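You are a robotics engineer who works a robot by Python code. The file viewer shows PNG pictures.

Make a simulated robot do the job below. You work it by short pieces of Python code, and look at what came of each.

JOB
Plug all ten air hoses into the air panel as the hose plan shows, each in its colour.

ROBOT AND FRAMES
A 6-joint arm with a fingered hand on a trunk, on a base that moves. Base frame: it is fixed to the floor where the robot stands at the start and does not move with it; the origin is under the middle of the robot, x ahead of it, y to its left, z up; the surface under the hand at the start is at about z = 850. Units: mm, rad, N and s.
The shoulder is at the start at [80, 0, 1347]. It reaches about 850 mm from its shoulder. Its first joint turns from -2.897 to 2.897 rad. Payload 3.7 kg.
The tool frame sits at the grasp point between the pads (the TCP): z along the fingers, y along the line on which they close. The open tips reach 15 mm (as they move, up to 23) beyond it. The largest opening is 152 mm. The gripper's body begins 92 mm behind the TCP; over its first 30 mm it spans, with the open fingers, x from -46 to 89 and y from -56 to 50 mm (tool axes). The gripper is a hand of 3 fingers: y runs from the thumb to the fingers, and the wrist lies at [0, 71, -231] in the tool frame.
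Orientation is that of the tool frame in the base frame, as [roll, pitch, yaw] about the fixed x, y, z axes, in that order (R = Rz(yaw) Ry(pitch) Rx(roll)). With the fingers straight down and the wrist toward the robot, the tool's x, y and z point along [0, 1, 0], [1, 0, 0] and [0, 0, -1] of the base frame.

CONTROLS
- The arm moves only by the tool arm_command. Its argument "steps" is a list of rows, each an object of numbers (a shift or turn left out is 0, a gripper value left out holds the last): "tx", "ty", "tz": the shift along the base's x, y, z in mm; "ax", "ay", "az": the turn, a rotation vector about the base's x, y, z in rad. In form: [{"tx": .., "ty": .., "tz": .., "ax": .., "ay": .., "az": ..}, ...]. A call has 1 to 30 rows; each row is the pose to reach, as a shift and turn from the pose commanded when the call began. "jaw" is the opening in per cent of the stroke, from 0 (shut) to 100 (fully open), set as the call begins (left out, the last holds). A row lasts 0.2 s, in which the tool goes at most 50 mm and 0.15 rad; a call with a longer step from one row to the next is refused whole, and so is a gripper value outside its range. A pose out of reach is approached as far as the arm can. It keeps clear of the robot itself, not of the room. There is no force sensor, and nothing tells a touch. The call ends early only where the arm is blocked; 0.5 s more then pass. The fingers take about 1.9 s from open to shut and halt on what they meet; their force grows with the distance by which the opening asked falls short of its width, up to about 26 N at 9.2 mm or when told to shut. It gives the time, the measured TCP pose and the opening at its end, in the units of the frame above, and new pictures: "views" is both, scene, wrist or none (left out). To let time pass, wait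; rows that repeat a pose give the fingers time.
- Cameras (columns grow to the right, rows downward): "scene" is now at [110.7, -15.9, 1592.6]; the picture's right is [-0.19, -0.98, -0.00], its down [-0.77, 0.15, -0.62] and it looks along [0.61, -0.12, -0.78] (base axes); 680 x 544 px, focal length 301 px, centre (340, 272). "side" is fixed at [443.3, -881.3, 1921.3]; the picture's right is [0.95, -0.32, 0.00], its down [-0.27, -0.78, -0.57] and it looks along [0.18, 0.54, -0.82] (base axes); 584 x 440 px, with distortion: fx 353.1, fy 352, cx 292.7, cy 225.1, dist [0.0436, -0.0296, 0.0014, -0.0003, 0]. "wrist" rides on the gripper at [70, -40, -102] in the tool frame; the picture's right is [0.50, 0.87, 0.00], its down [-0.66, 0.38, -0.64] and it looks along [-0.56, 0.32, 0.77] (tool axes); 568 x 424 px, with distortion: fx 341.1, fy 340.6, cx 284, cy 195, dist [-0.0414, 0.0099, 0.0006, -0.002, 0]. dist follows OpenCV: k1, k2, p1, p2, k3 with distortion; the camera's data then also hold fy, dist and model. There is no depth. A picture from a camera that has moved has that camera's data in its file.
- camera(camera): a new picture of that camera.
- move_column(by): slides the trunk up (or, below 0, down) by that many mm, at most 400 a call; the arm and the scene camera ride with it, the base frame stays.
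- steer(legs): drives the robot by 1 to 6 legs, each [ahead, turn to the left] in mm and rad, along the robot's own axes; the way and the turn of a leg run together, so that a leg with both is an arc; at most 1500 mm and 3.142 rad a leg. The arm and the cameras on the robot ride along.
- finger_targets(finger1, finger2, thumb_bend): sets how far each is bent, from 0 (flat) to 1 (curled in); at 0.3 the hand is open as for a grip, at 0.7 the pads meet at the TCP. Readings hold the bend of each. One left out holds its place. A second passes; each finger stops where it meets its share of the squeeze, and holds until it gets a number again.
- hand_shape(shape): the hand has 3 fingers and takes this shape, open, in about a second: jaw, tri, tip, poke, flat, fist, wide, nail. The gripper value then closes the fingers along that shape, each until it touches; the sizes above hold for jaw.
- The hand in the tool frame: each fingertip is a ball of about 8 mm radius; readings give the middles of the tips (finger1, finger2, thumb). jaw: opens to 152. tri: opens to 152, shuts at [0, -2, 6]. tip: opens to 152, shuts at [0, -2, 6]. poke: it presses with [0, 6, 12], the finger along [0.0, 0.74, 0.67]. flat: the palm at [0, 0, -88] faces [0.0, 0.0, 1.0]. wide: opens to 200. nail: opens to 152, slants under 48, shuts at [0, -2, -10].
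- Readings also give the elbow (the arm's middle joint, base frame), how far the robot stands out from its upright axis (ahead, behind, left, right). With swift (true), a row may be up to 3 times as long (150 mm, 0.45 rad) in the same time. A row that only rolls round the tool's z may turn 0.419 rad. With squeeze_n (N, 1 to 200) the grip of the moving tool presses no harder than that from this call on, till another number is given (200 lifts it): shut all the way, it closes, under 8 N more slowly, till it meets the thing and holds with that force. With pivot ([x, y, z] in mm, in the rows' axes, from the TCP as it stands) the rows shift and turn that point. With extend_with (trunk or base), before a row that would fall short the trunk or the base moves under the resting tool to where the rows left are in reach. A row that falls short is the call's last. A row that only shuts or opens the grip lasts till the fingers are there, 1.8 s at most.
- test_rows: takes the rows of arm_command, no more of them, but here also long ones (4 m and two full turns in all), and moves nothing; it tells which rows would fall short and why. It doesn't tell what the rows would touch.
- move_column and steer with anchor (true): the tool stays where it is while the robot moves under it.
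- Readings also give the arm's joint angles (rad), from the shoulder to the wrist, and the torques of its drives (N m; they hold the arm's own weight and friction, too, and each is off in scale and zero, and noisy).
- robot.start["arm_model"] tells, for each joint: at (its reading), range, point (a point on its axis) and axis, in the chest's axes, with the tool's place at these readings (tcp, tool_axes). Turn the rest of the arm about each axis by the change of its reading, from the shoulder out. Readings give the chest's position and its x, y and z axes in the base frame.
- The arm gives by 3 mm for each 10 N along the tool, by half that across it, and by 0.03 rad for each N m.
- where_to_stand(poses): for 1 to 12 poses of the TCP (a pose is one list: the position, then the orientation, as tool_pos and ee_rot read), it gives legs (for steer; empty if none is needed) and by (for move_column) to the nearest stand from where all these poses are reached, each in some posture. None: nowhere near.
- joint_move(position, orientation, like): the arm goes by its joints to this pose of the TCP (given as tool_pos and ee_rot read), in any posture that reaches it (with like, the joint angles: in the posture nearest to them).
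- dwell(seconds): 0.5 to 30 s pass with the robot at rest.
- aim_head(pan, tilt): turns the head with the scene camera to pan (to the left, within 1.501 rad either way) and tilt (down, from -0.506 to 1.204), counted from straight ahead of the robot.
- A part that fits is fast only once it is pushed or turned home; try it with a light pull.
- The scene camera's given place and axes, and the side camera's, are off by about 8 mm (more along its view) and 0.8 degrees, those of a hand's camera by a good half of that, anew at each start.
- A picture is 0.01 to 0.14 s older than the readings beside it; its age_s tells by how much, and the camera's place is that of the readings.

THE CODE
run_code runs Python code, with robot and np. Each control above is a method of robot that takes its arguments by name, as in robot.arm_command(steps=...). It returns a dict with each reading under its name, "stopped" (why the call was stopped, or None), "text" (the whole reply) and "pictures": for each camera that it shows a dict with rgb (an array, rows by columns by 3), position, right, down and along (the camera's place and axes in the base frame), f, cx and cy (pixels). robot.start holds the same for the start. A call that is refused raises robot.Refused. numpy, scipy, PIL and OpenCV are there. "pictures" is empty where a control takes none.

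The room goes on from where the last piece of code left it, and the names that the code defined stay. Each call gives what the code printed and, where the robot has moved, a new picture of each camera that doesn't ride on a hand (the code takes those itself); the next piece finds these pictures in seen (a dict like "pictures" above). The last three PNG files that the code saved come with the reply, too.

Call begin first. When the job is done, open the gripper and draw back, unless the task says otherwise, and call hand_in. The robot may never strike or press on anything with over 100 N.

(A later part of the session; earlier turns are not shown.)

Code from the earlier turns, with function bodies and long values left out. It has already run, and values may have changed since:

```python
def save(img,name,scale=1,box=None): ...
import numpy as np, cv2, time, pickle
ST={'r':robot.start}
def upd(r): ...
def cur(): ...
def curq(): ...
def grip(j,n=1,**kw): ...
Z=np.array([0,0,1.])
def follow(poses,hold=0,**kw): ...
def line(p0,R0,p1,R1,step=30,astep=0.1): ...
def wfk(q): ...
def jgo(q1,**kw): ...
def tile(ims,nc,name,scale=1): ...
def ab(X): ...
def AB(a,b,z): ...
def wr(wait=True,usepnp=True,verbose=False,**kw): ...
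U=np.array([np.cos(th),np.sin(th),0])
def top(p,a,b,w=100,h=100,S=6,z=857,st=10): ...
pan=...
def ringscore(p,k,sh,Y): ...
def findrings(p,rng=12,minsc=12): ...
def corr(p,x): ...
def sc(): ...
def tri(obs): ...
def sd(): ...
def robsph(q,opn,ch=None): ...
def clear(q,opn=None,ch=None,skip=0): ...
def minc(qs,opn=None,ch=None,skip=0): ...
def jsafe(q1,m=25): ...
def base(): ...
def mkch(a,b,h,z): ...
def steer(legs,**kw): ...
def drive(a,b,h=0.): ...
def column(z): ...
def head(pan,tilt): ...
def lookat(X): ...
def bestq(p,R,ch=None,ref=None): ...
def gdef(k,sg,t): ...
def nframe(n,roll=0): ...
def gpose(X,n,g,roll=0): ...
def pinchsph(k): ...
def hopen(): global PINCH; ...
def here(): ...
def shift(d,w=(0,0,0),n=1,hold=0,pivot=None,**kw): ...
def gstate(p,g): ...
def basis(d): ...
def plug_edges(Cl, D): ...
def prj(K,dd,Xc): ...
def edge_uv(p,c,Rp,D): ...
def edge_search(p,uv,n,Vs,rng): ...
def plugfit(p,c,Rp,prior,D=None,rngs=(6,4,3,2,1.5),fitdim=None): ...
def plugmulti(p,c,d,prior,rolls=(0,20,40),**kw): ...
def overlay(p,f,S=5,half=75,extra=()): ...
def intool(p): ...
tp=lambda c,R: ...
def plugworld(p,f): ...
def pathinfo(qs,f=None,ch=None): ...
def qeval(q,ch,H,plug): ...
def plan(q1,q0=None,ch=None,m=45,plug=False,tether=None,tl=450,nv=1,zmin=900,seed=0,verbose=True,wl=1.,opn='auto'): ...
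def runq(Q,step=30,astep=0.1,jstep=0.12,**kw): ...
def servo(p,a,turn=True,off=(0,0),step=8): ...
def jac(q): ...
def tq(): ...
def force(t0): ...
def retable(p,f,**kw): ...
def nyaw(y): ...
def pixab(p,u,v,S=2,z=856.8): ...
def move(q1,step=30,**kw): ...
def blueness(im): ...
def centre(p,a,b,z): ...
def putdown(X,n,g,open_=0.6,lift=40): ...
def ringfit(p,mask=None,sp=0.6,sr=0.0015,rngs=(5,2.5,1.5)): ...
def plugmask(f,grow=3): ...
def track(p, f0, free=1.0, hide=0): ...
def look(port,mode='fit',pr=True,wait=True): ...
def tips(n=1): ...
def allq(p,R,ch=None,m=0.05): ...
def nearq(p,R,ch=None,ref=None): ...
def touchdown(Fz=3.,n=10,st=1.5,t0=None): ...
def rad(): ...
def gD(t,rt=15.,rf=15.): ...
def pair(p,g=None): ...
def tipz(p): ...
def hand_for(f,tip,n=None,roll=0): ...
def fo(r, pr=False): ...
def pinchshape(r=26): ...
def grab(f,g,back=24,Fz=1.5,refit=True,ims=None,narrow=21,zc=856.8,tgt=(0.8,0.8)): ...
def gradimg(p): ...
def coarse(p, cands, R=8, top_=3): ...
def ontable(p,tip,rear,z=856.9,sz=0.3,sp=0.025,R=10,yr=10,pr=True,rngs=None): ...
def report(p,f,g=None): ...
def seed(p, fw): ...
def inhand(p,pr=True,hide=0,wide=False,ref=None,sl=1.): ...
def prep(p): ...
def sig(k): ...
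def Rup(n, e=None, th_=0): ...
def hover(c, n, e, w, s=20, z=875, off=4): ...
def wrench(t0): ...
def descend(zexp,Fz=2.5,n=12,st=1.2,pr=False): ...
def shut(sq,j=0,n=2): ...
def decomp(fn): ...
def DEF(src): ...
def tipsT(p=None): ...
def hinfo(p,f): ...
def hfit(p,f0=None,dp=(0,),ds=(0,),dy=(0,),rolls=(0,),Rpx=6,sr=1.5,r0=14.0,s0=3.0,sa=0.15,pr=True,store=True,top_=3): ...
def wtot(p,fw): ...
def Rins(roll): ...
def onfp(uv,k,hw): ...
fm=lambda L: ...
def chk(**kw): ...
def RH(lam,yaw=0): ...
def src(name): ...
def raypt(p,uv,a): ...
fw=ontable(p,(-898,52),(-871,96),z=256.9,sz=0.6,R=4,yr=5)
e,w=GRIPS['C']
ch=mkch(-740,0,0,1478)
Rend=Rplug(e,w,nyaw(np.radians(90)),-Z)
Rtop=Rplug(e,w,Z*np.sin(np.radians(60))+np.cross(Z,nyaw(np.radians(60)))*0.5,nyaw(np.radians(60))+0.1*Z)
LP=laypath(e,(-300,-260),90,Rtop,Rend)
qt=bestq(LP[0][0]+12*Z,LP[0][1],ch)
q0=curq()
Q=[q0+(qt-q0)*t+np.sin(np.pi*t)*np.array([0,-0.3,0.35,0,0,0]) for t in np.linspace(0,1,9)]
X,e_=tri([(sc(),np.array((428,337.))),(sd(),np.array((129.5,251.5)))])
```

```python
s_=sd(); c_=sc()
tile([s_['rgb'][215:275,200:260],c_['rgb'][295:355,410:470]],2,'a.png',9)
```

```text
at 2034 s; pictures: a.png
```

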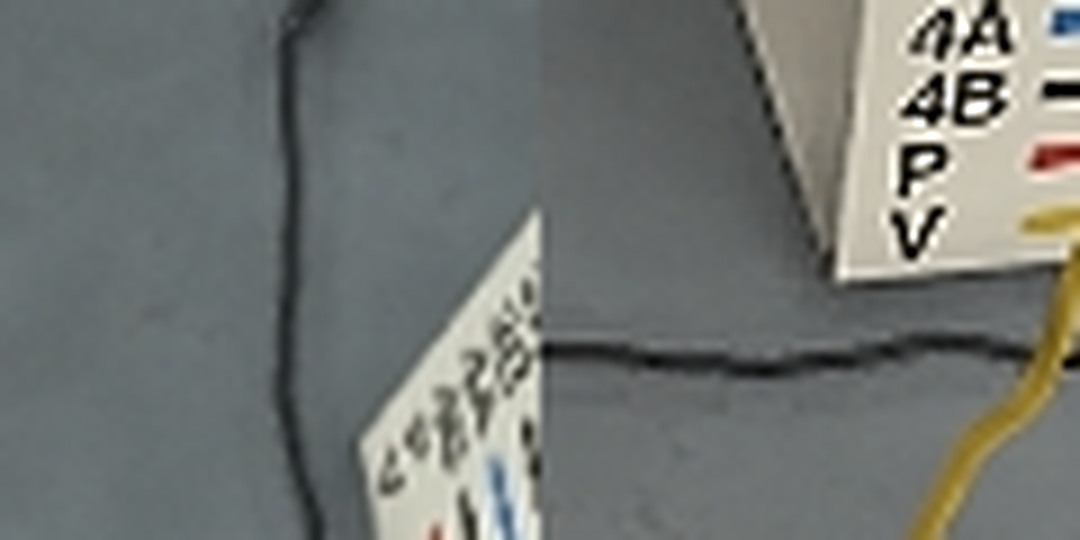

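```python
upd(robot.dwell(seconds=25)); ims=[]
for i in range(4):
    ims.append(sd()['rgb'][140:300,140:300]); upd(robot.dwell(seconds=0.5))
tile(ims,4,'a.png',2.4)
```

```text
at 2062 s; pictures: scene, side, a.png
```

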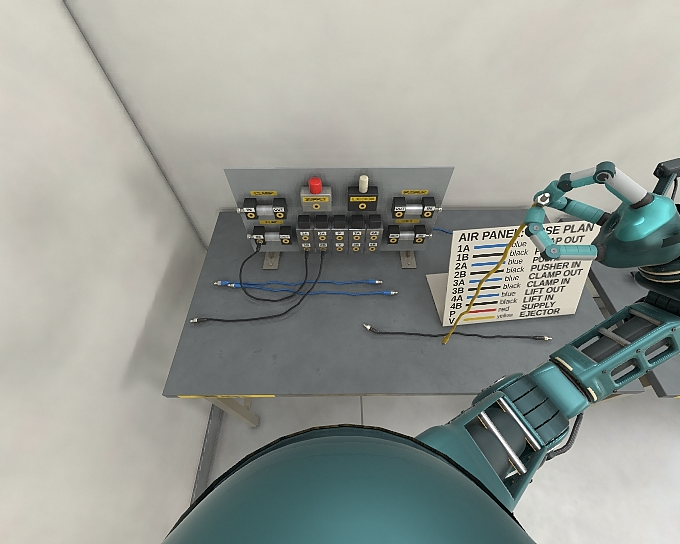

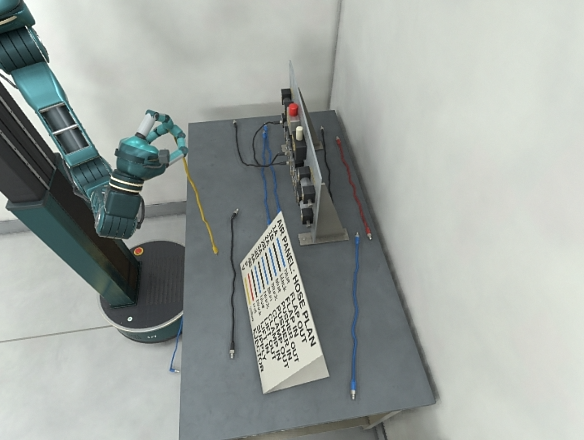

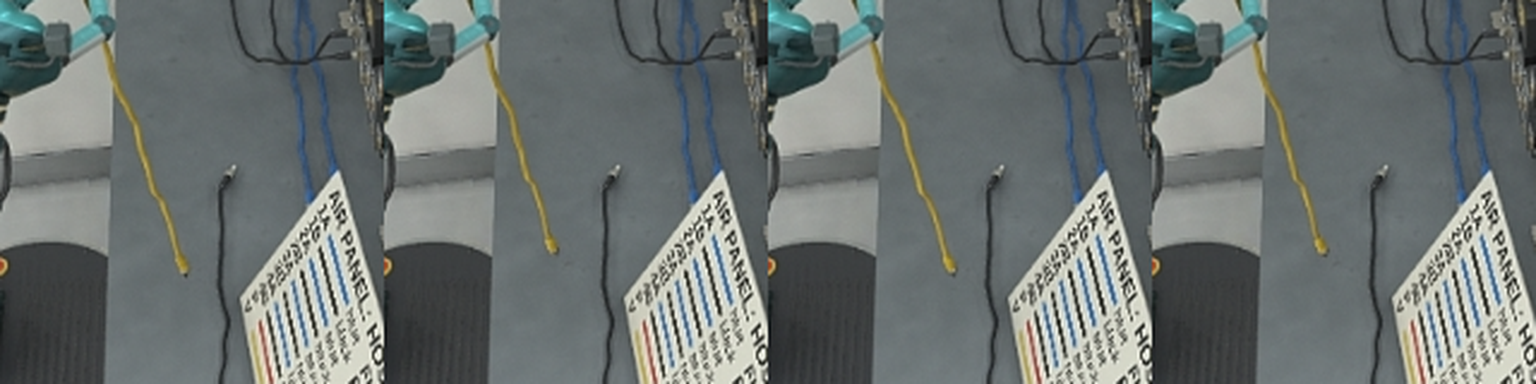

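```python
LP=laypath(e,(-295,-260),90,Rtop,Rend,zend=858)
via(LP,step=12,astep=0.05); shift((0,0,-5),hold=2)
print(ab(cur()[0]),ST['r']['opening']); p=wr(usepnp=False); save(p['rgb'],'a.png',1.5)
```

```text
[-293.657  309.012  854.8  ] 11.6
at 2081 s; pictures: scene, side, a.png
```

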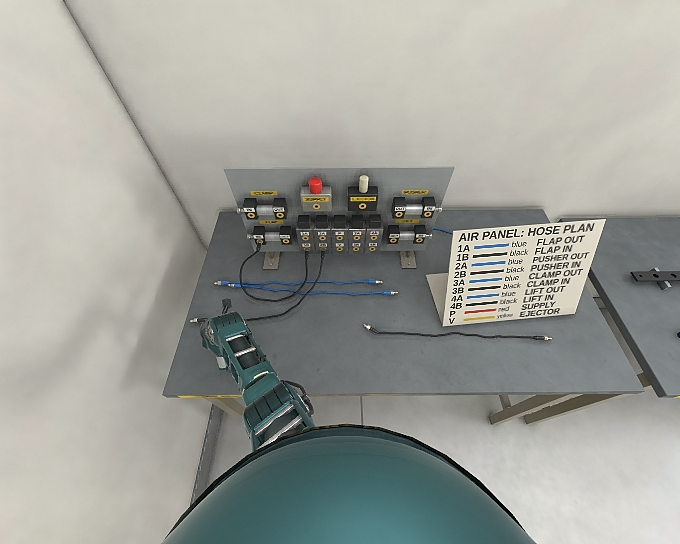

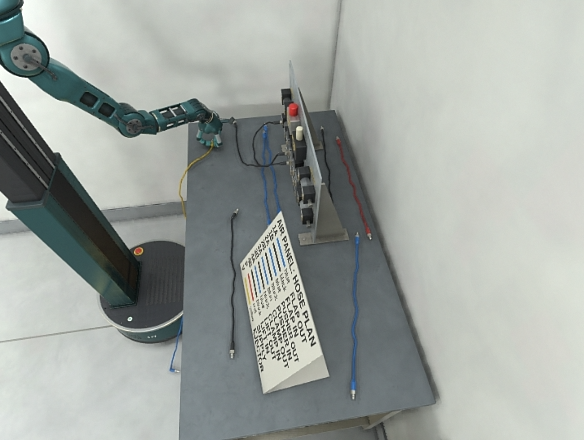

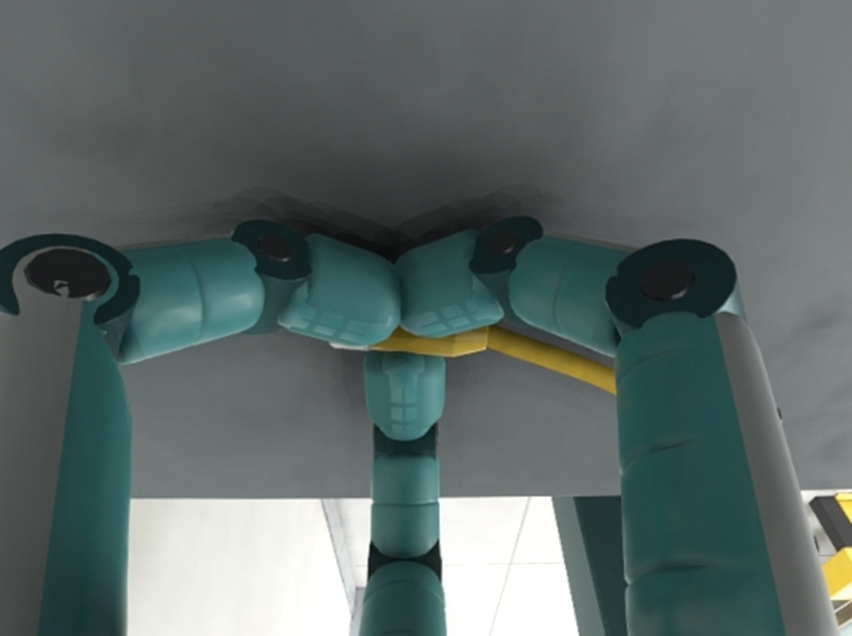

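```python
DEF('''
def laypath(P0,P1,Rtop,Rend,L=528,zend=856,n=10):
    P0=AB(P0[0],P0[1],0); P1=AB(P1[0],P1[1],0); D=np.linalg.norm(P1-P0); d=(P1-P0)/D; w=logR(Rend@Rtop.T); out=[]
    for t in np.linspace(0,1,n+1):
        an=t*np.pi/2; out.append((P0+d*D*np.sin(an)+Z*(zend+L*np.cos(an)),rv(w*(1-np.cos(an))**0.8)@Rtop))
    return out
''')
back_=[(X+(0 if i==0 else 0)*Z,R) for i,(X,R) in enumerate(LP[::-1][1:])]
LP2=laypath((-170,-265),(-255,335),Rtop,Rend)
for A in (-740,-700,-660):
    ch=mkch(A,0,0,1478); q0=bestq(*LP2[0],ch)
    if q0 is None: print(A,None); continue
    ok,qs=via(LP2[1:],step=40,astep=0.15,go=False,ch=ch,q0=q0,start=LP2[0],pr=False); print(A,ok,round(min(qm(q) for q in qs),2),minc(qs[:-3],12,ch))
ok,qs=via(back_[:-1]+[(AB(-295,-200,1410),Rtop)],go=False); print(ok,min(qm(q) for q in qs))
```

```text
-740 None
-700 True 0.23 (np.float64(72.27591900197342), 'table')
-660 True 0.17 (np.float64(72.27487685803874), 'table')
True 0.30476836616715586
at 2081 s; pictures: none, as the robot has not moved
```

```python
via(back_[:-1]+[(AB(-295,-200,1410),Rtop)],step=12,astep=0.05)
upd(robot.dwell(seconds=3)); im1=sd()['rgb'][120:320,140:340]
toa(-690,anchor=True)
via([(AB(-215,-235,1408),Rtop)],step=6,astep=0.05); upd(robot.dwell(seconds=3))
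via([(AB(-175,-245,1400),Rtop),(AB(-175,-245,1384),Rtop)],step=5,astep=0.05); upd(robot.dwell(seconds=4))
ims=[im1]
for i in range(2): ims.append(sd()['rgb'][120:320,140:340]); upd(robot.dwell(seconds=0.6))
tile(ims,3,'a.png',2.4); print(ST['r']['opening'])
```

```text
11.6
at 2119 s; pictures: scene, side, a.png
```

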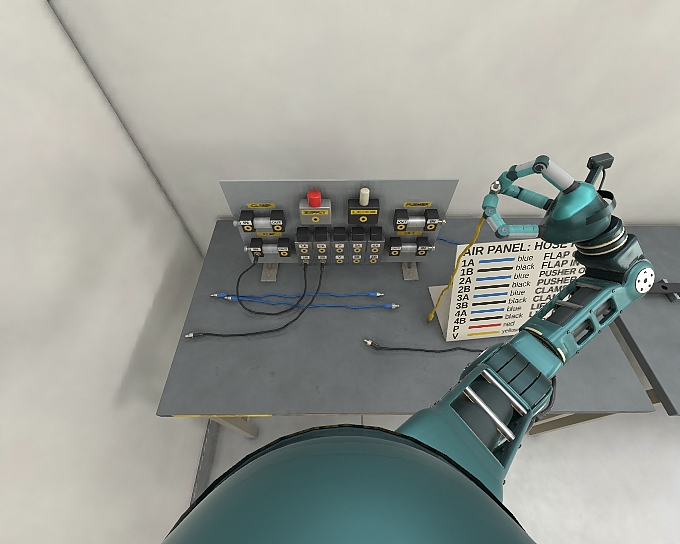

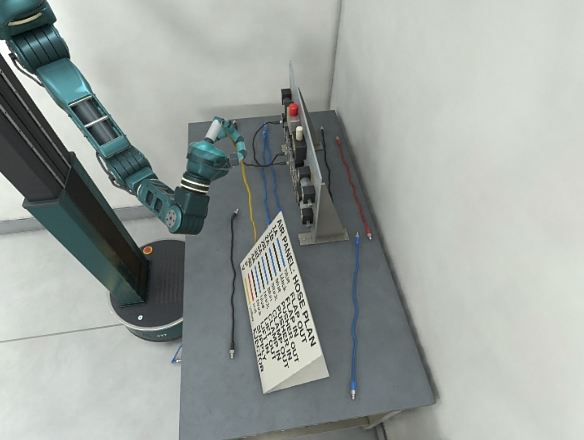

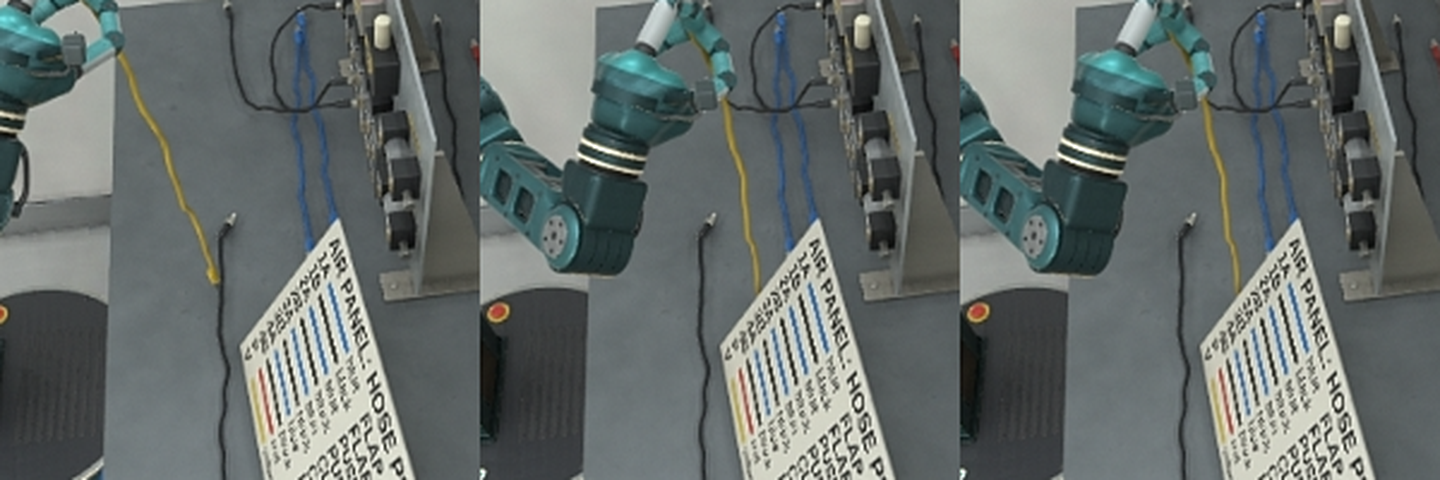

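```python
LP2=laypath((-175,-245),(-240,335),Rtop,Rend,L=526); ims=[]
for seg in (LP2[1:3],LP2[3:5],LP2[5:7]):
    via(seg,step=10,astep=0.05); upd(robot.dwell(seconds=0.5)); ims.append(sc()['rgb'][180:420,160:480])
tile(ims,3,'a.png',1.6)
```

```text
at 2133 s; pictures: scene, side, a.png
```

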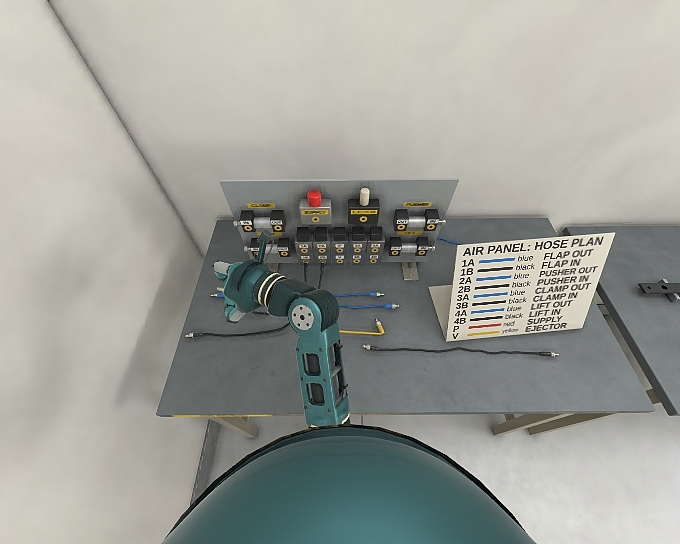

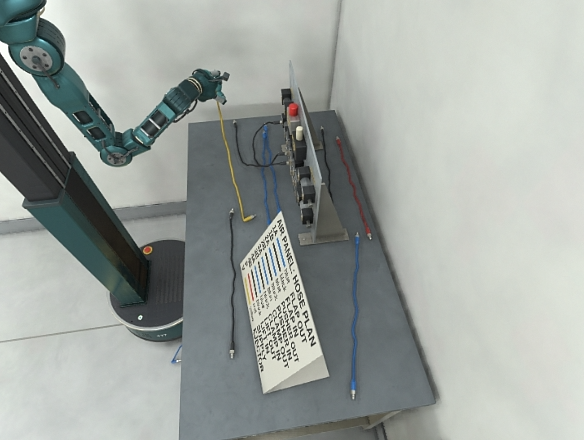

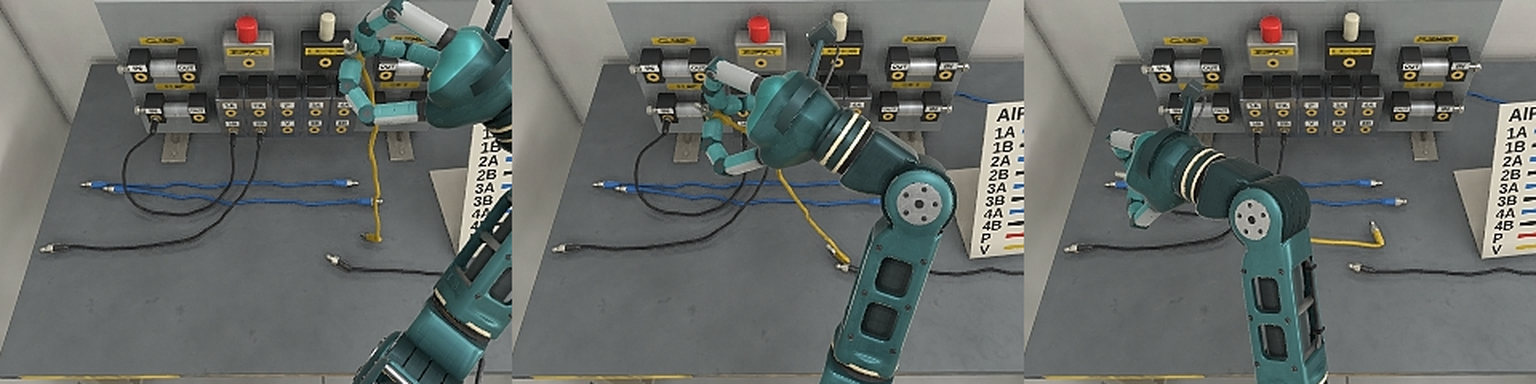

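```python
via(LP2[7:],step=10,astep=0.05); shift((0,0,-3),hold=2)
print(ab(cur()[0]),ST['r']['opening']); p=wr(usepnp=False); save(p['rgb'],'b.png',1.2)
save(top(sc(),-200,60,900,440,1.7,z=855,st=50),'a.png',1)
```

```text
[-239.488  334.255  852.6  ] 11.6
at 2144 s; pictures: scene, side, b.png, a.png
```

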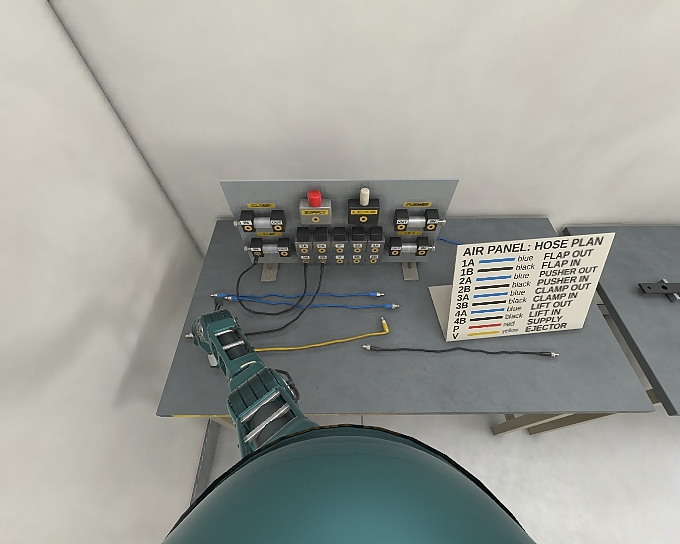

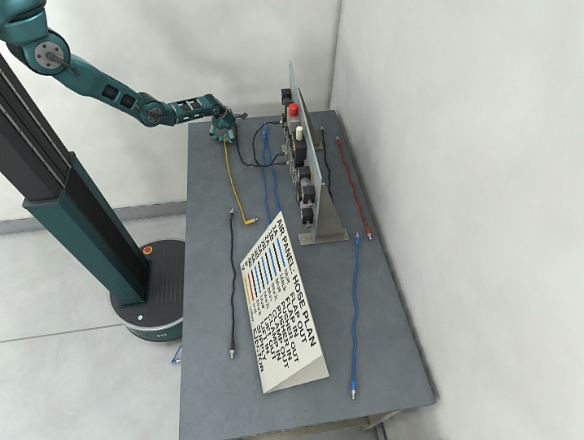

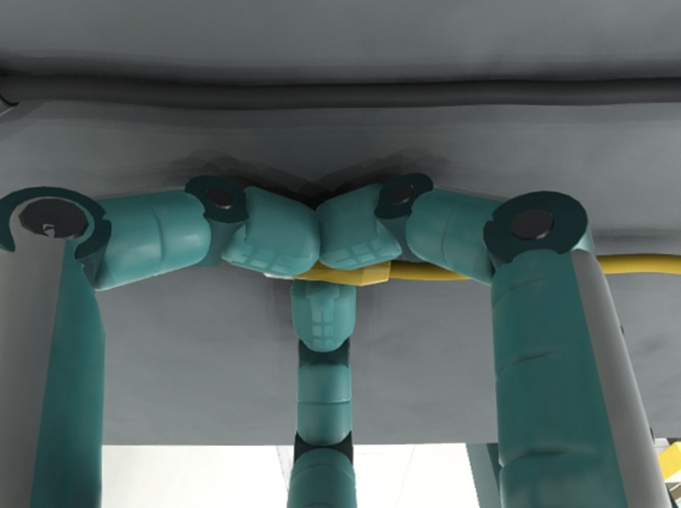

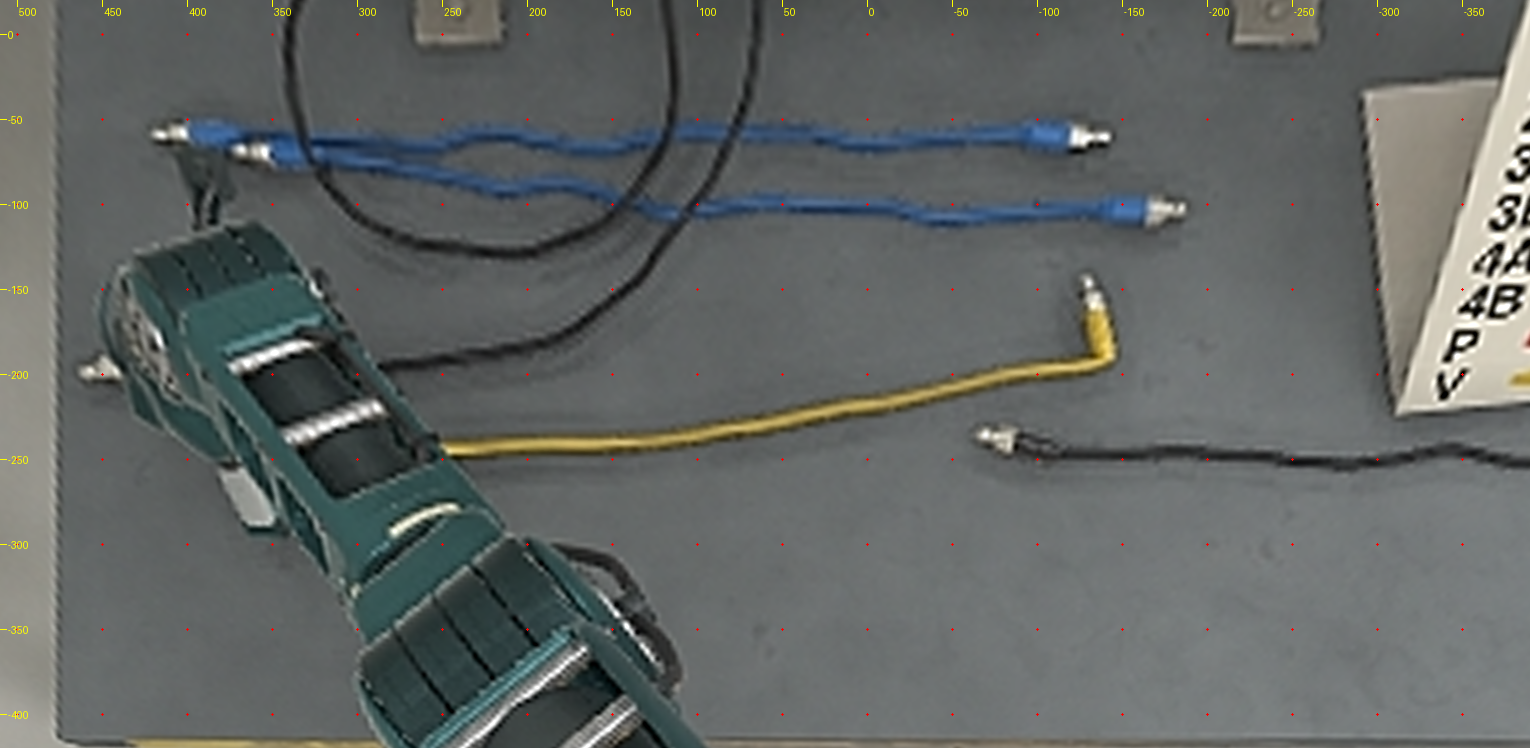

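```python
grip(24); upd(robot.dwell(seconds=0.7)); shift((0,0,60),n=4,hold=1)
im=top(sc(),-200,60,900,440,1.2,z=855,st=50)
b=camsearch([AB(a,bb,z) for a in (-480,-520) for bb in (-280,-340,-400) for z in (960,1020)],AB(-500,-150,0),opn=24); print(b[0],b[1].round(2),ab(b[2]))
move(b[1]); shape('jaw',100)
p=wr(usepnp=False); save(p['rgb'],'b.png',2); save(top(sc(),-200,60,900,440,1.7,z=855,st=50),'a.png',1)
```

```text
0.13907285823133386 [ 1.62 -0.03  1.28  1.15 -0.97  1.11] [-520. -400.  960.]
plan ok True min clr 41 len 877 zmax 994
at 2157 s; pictures: scene, side, b.png, a.png
```

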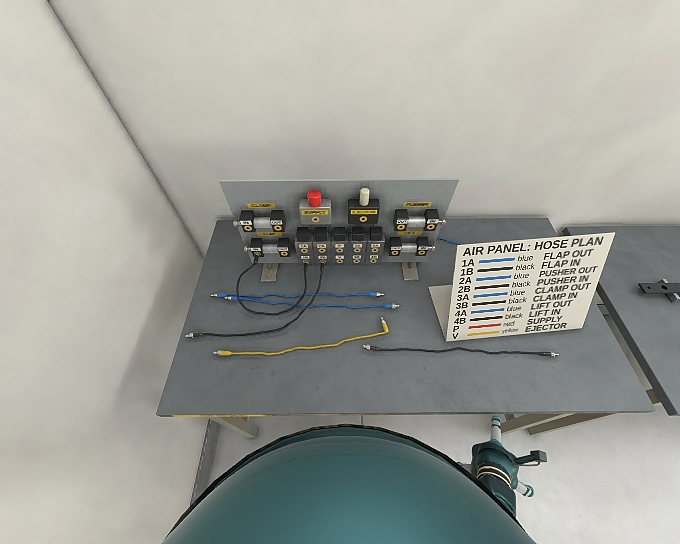

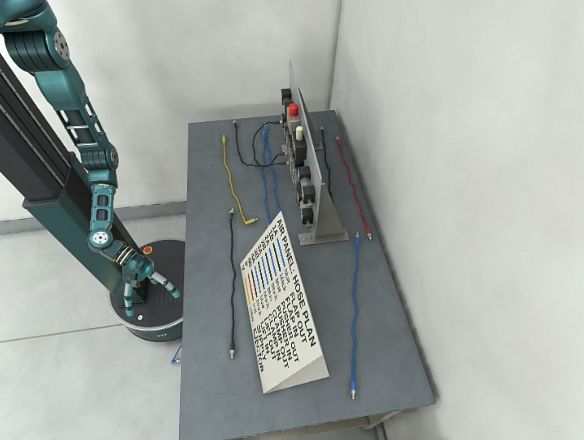

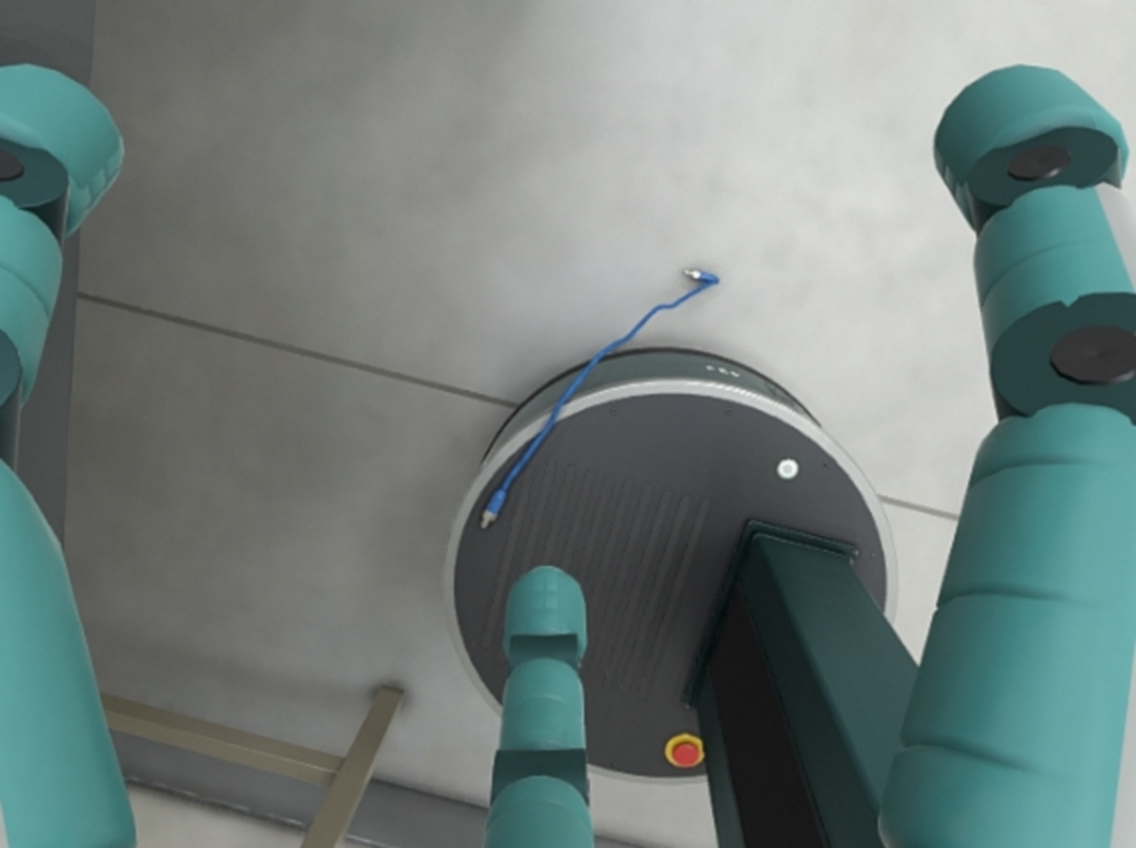

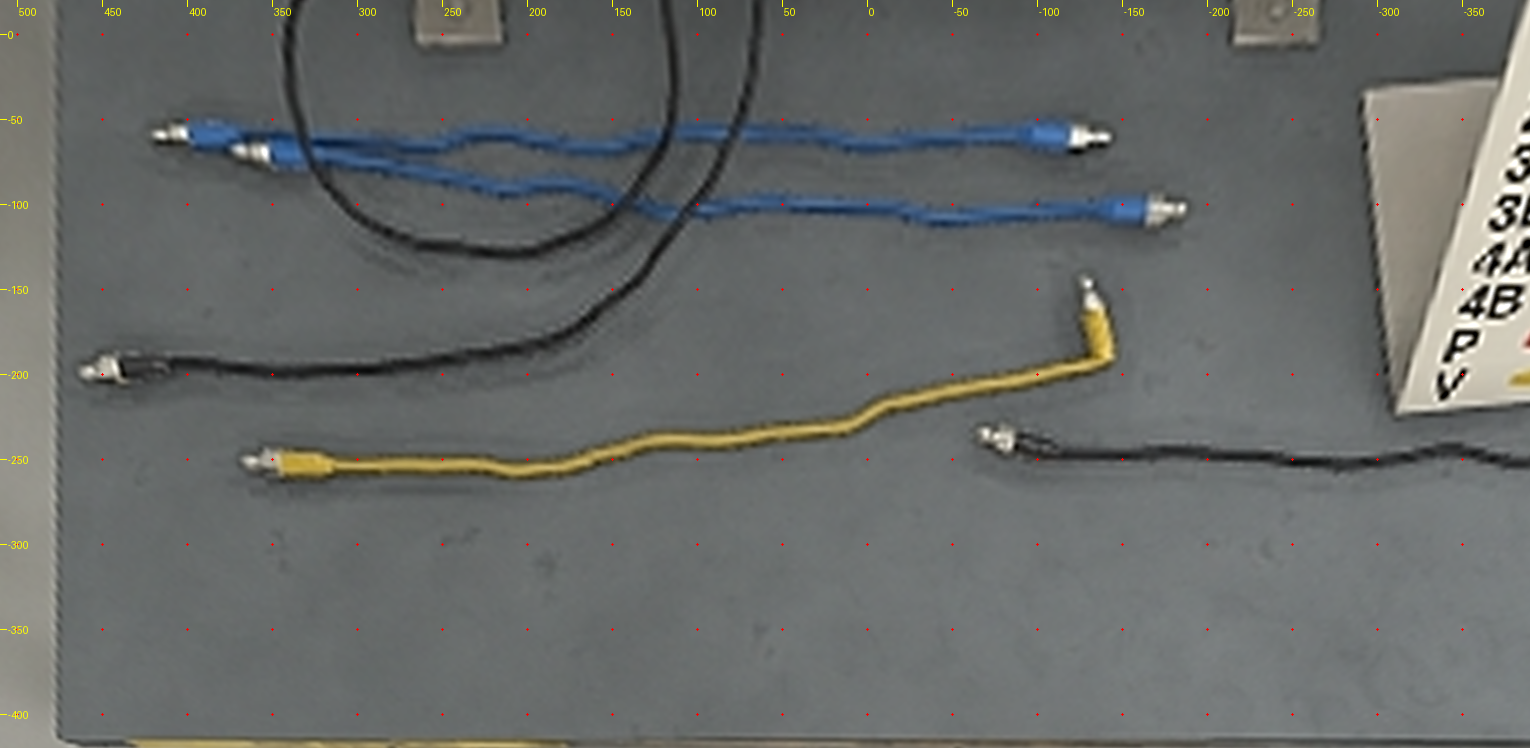

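```python
toa(-860,False); toa(-1030,False); upd(robot.dwell(seconds=1)); print(base())
p=wr(usepnp=False); save(p['rgb'],'a.png',1.6); save(top(p,base()[0]+150,-120,800,600,1.6,z=256,st=50),'b.png',1)
```

```text
(np.float64(-1035.6449740848327), np.float64(2.747135734489179), np.float64(-0.0050336813182374485), np.float64(1477.9))
at 2162 s; pictures: scene, side, a.png, b.png
```

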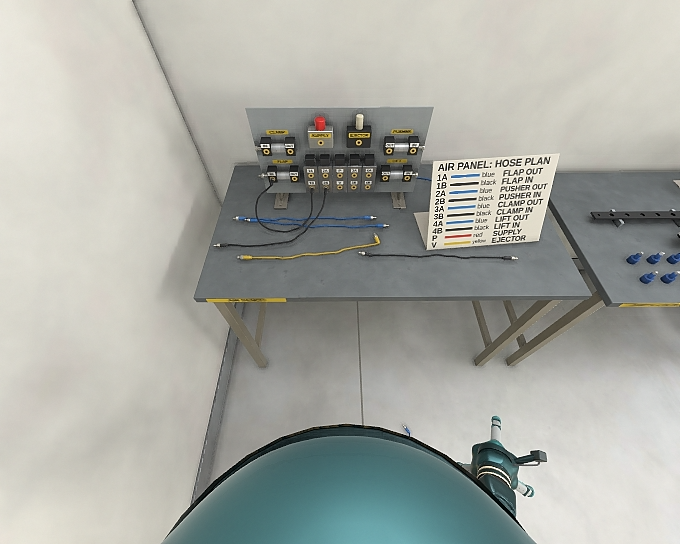

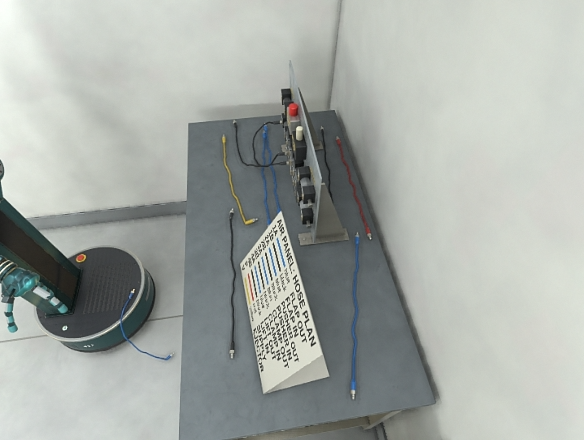

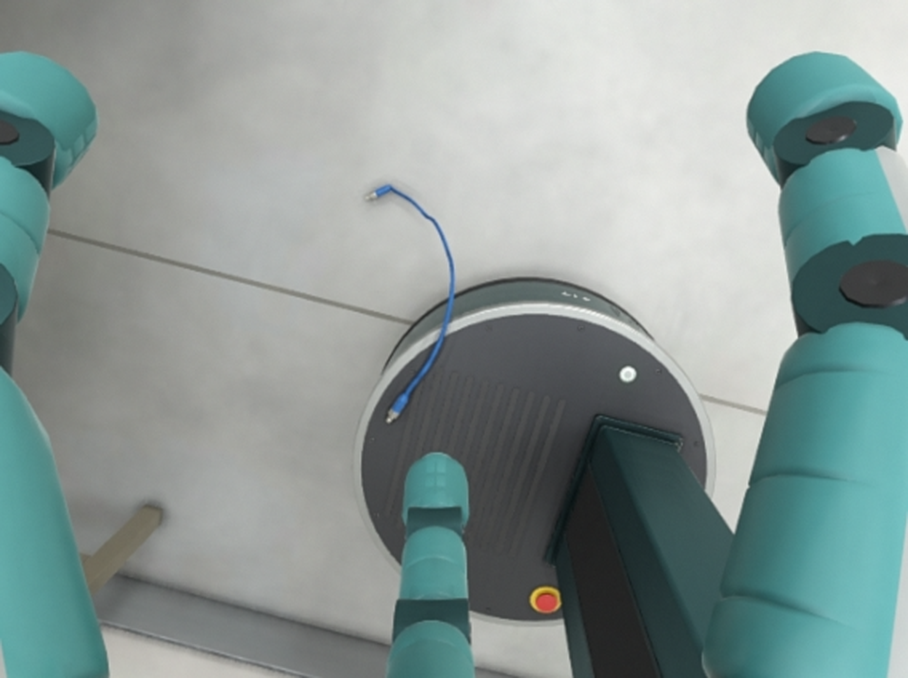

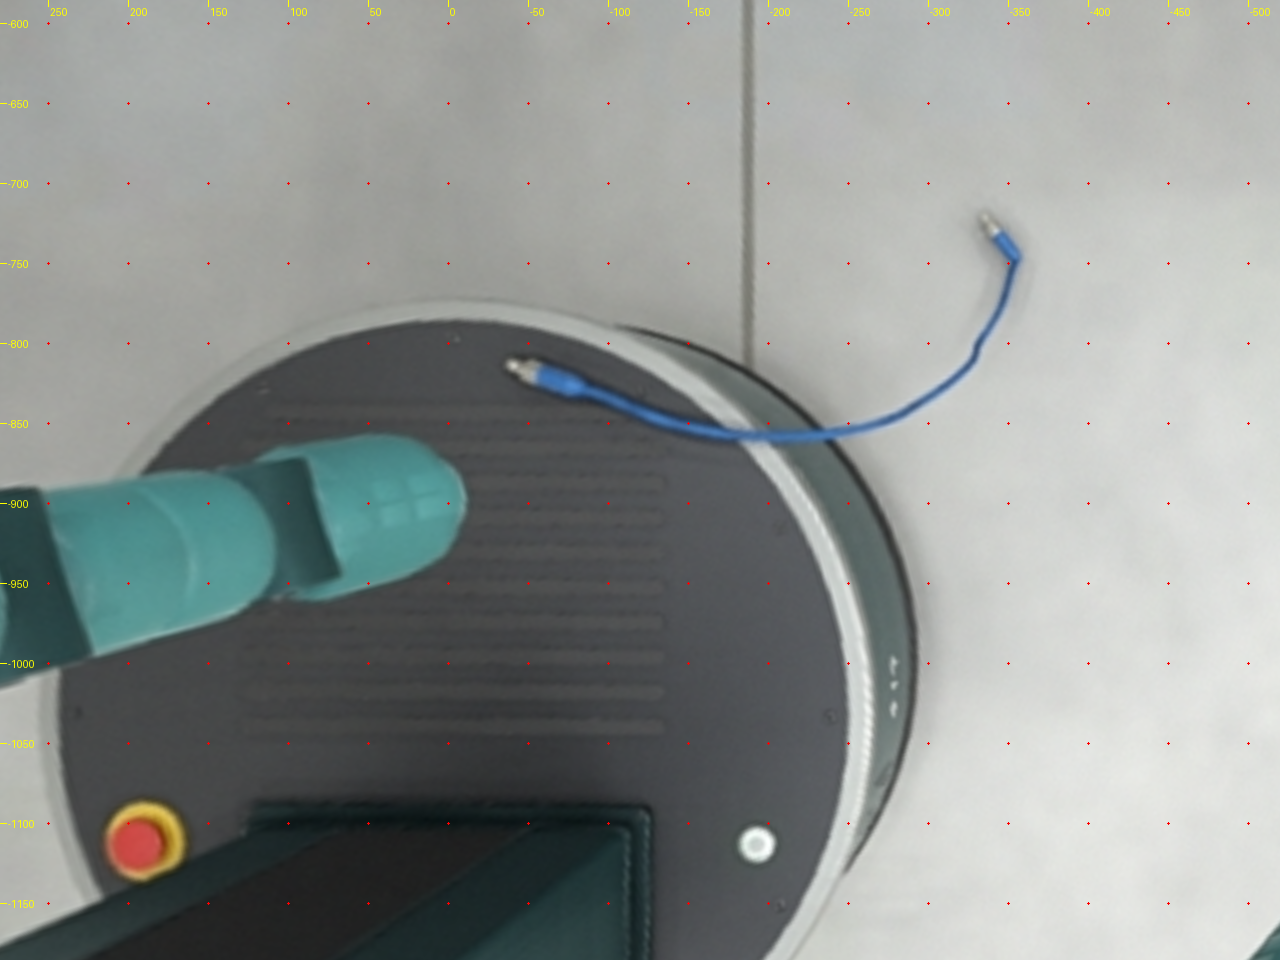

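```python
tip,rear=(-815,-33),(-829,-84); a0,b0,h0,z0=base(); res=[]
for g in 'AB':
    for zt in (1000,1018,1035,1050):
        ch=mkch(a0,b0,h0,zt); ps=pposes(tip,rear,g,24); qs=[bestq(*x,ch) for x in ps]
        if any(q is None for q in qs): continue
        print(g,zt,[round(qm(q),2) for q in qs],[round(selfclr(q,24,ch)) for q in qs],qs[1].round(2))
        if g=='B': res.append((min(qm(q) for q in qs),zt))
m,zt=max(res); assert m>0.05
ch=mkch(a0,b0,h0,zt); X,R=pposes(tip,rear,'B',24)[0]; q=bestq(X+40*Z,R,ch)
shape('nail',24)
Q=[curq()+(q-curq())*t for t in np.linspace(0,1,20)]; print(minc(Q,24),min(selfclr(x) for x in Q))
assert min(selfclr(x) for x in Q)>15
jgo(q); column(zt); follow(line(*cur(),X,R,10,0.07)); upd(robot.dwell(seconds=0.5))
p=wr(usepnp=False); fw=ontable(p,tip,rear,z=257.5,sz=1.0,sp=0.05,R=14,yr=15)
tile([fw['ov'],top(p,-820,-60,150,150,4,z=257,st=20)],2,'a.png',1)
```

```text
A 1000 [np.float64(0.13), np.float64(0.2)] [43, 66] [ 0.11 -0.16  1.13 -0.53 -1.47 -0.71]
A 1018 [np.float64(0.17), np.float64(0.25)] [55, 84] [ 0.11 -0.11  0.98 -0.54 -1.39 -0.66]
A 1035 [np.float64(0.21), np.float64(0.22)] [69, 105] [ 0.11 -0.04  0.82 -0.55 -1.3  -0.6 ]
A 1050 [np.float64(0.25), np.float64(0.1)] [84, 132] [ 0.11  0.04  0.61 -0.57 -1.19 -0.53]
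B 1000 [np.float64(-0.02), np.float64(0.05)] [-9, 13] [ 0.04 -0.31  1.25 -0.89 -0.92 -1.31]
B 1018 [np.float64(0.02), np.float64(0.09)] [3, 29] [ 0.04 -0.27  1.12 -0.94 -0.87 -1.23]
B 1035 [np.float64(0.05), np.float64(0.15)] [16, 47] [ 0.04 -0.21  0.97 -1.   -0.82 -1.13]
B 1050 [np.float64(0.09), np.float64(0.21)] [29, 67] [ 0.04 -0.15  0.82 -1.08 -0.77 -1.02]
(np.float64(264.6499069217605), 'table') -2.942395666579486
Traceback (most recent call last):
  File "code320", line 12, in <module>
    assert min(selfclr(x) for x in Q)>15
           ^^^^^^^^^^^^^^^^^^^^^^^^^^^^^
AssertionError
at 2166 s; pictures: scene, side
```

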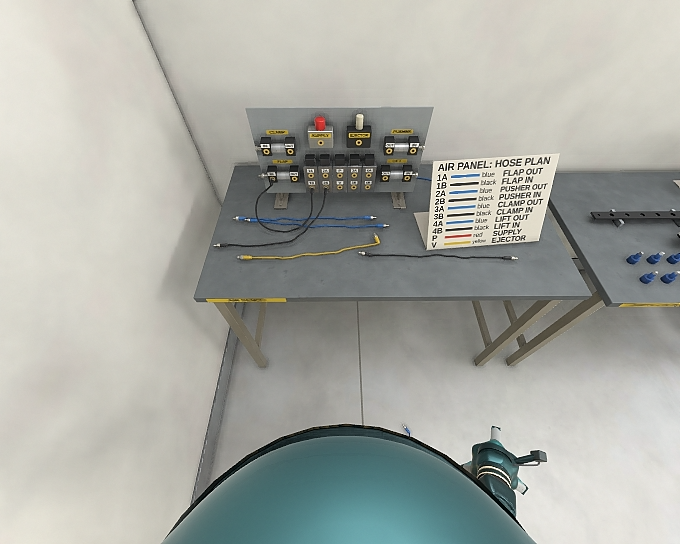

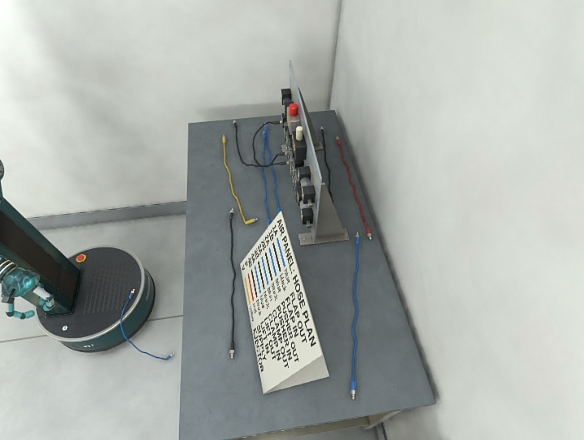

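```python
zt=1035; ch=mkch(a0,b0,h0,zt); X,R=pposes(tip,rear,'A',24)[0]; q=bestq(X+35*Z,R,ch)
Q=[curq()+(q-curq())*t for t in np.linspace(0,1,20)]; print(minc(Q,24),min(selfclr(x) for x in Q))
assert min(selfclr(x) for x in Q)>15
jgo(q); column(zt); follow(line(*cur(),X,R,10,0.07)); upd(robot.dwell(seconds=0.5))
p=wr(usepnp=False); fw=ontable(p,tip,rear,z=257.5,sz=1.0,sp=0.05,R=14,yr=15)
tile([fw['ov'],top(p,-820,-60,150,150,4,z=257,st=20)],2,'a.png',1)
```

```text
(np.float64(273.995058954585), 'table') 43.03096281640951
table plug c [-819.   -48.2  257.8] yaw 72.8 pitch -1.6 score 0.88 n 40 [0.0, 0.47, 0.96, 0.99]
at 2184 s; pictures: scene, side, a.png
```

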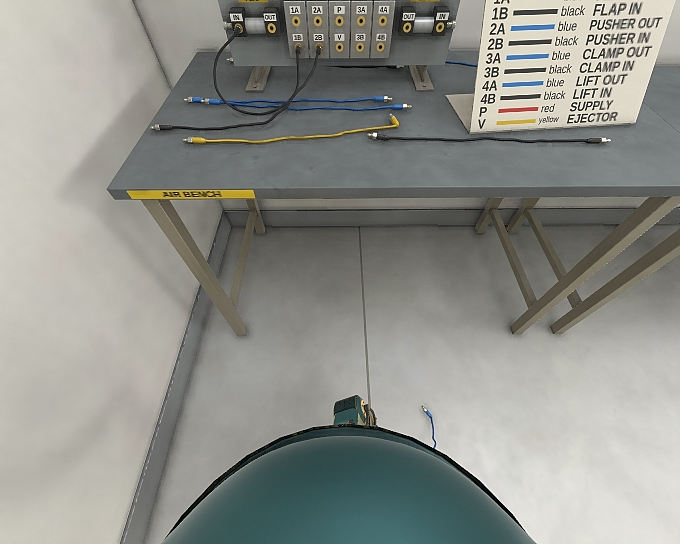

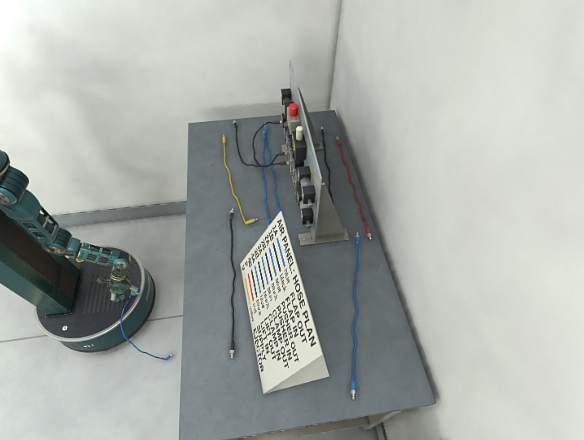

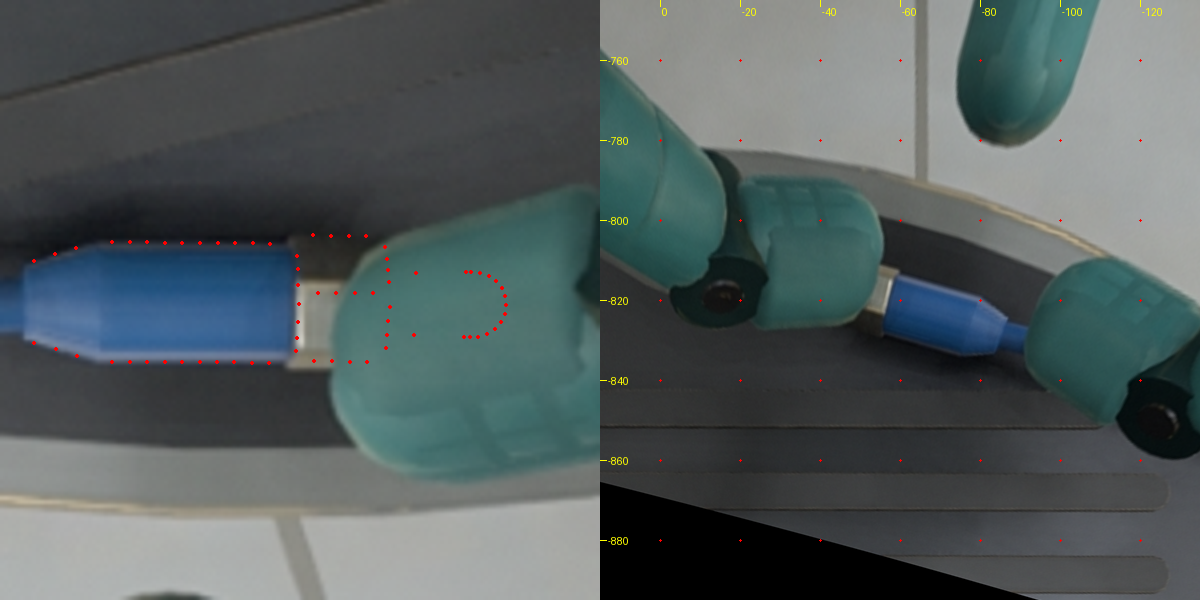

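```python
p,f=deckpick(fw,'A',25,zt=248); save(p['rgb'],'b.png',1.5)
```

```text
z 247.0 248.9 [0.1 0.1 0.7]
opening 15.6 [[13.1, 7.8, -10.2], [-14.2, 8.2, -9.9], [0.0, -16.6, -10.1]]
opening 12.8 [[11.0, 6.5, -10.8], [-14.2, 8.2, -9.9], [0.4, -14.0, -10.8]]
opening 11.1 [[10.1, 5.9, -10.8], [-14.5, 7.7, -9.6], [0.4, -11.4, -10.5]]
hand: pivot 0.3 side 4.6 s 23.9 out 4.1 offw 5.9 | tips s [14.3 23.2 34.1] r [14.8  9.6 13.4] score 0.47 n 26 [0.77, 0.94, 0.3, 0.55]
at 2199 s; pictures: scene, side, b.png
```

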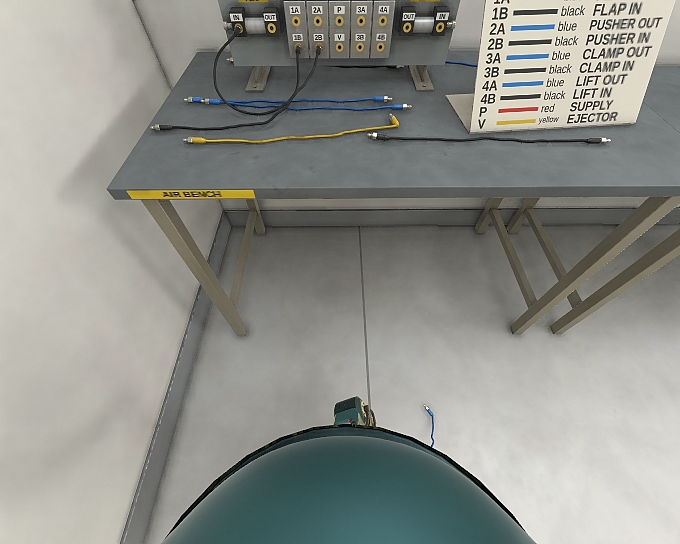

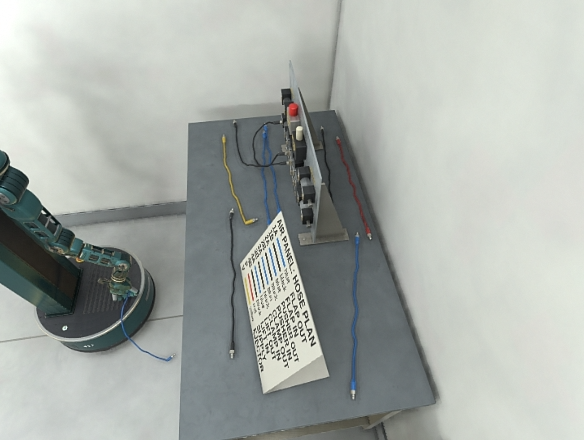

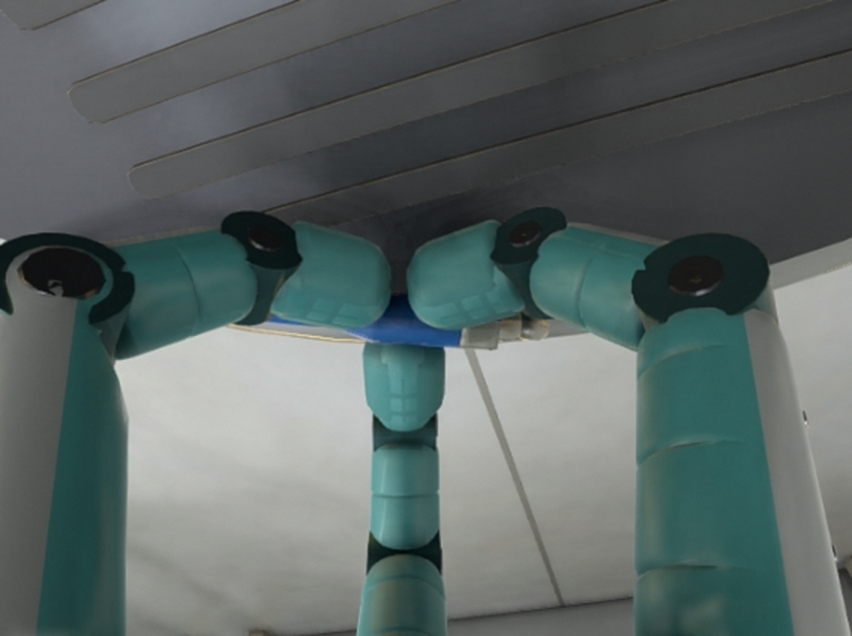

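```python
shift(60*U+30*Z,n=8,hold=1)
for z in (1200,1350,1478): column(z)
print(ST['r']['opening'],ab(cur()[0]))
e,w=GRIPS['A']; res=[]
DEF('''
def topath(P0,Rtop,Rend,pts):
    w=logR(Rend@Rtop.T); P=[AB(*P0)]+[AB(*x) for x in pts]; z0,z1=P[0][2],P[-1][2]
    return [(X,rv(w*np.clip((z0-X[2])/(z0-z1),0,1))@Rtop) for X in P]
''')
pts=[(-320,-170,1376),(-318,-70,1345),(-315,40,1290),(-305,140,1205),(-270,210,1110),(-200,215,1035),(-125,170,992)]
for A in (-640,-680,-720,-760):
  ch=mkch(A,0,0,1478)
  for az in (-60,-40,-20,0,20,40):
    for up in (45,60,90):
        zd_=nyaw(np.radians(az))+0.1*Z; side=np.cross(Z,nyaw(np.radians(az)))
        Rtop=Rplug(e,w,Z*np.sin(np.radians(up))+side*np.cos(np.radians(up)),zd_)
        ps=topath((-320,-260,1384),Rtop,RH(45),pts); q0=bestq(*ps[0],ch)
        if q0 is None or qm(q0)<0.03: continue
        ok,qs=via(ps[1:],step=40,astep=0.15,go=False,ch=ch,q0=q0,start=ps[0],pr=False)
        if ok: res.append((round(min(qm(q) for q in qs),2),A,az,up,q0.round(2),qs[-1].round(2)))
for r_ in sorted(res,key=lambda r:-r[0])[:10]: print(r_)
```

```text
10.9 [-771.298  -68.132  744.6  ]
at 2208 s; pictures: scene, side
```

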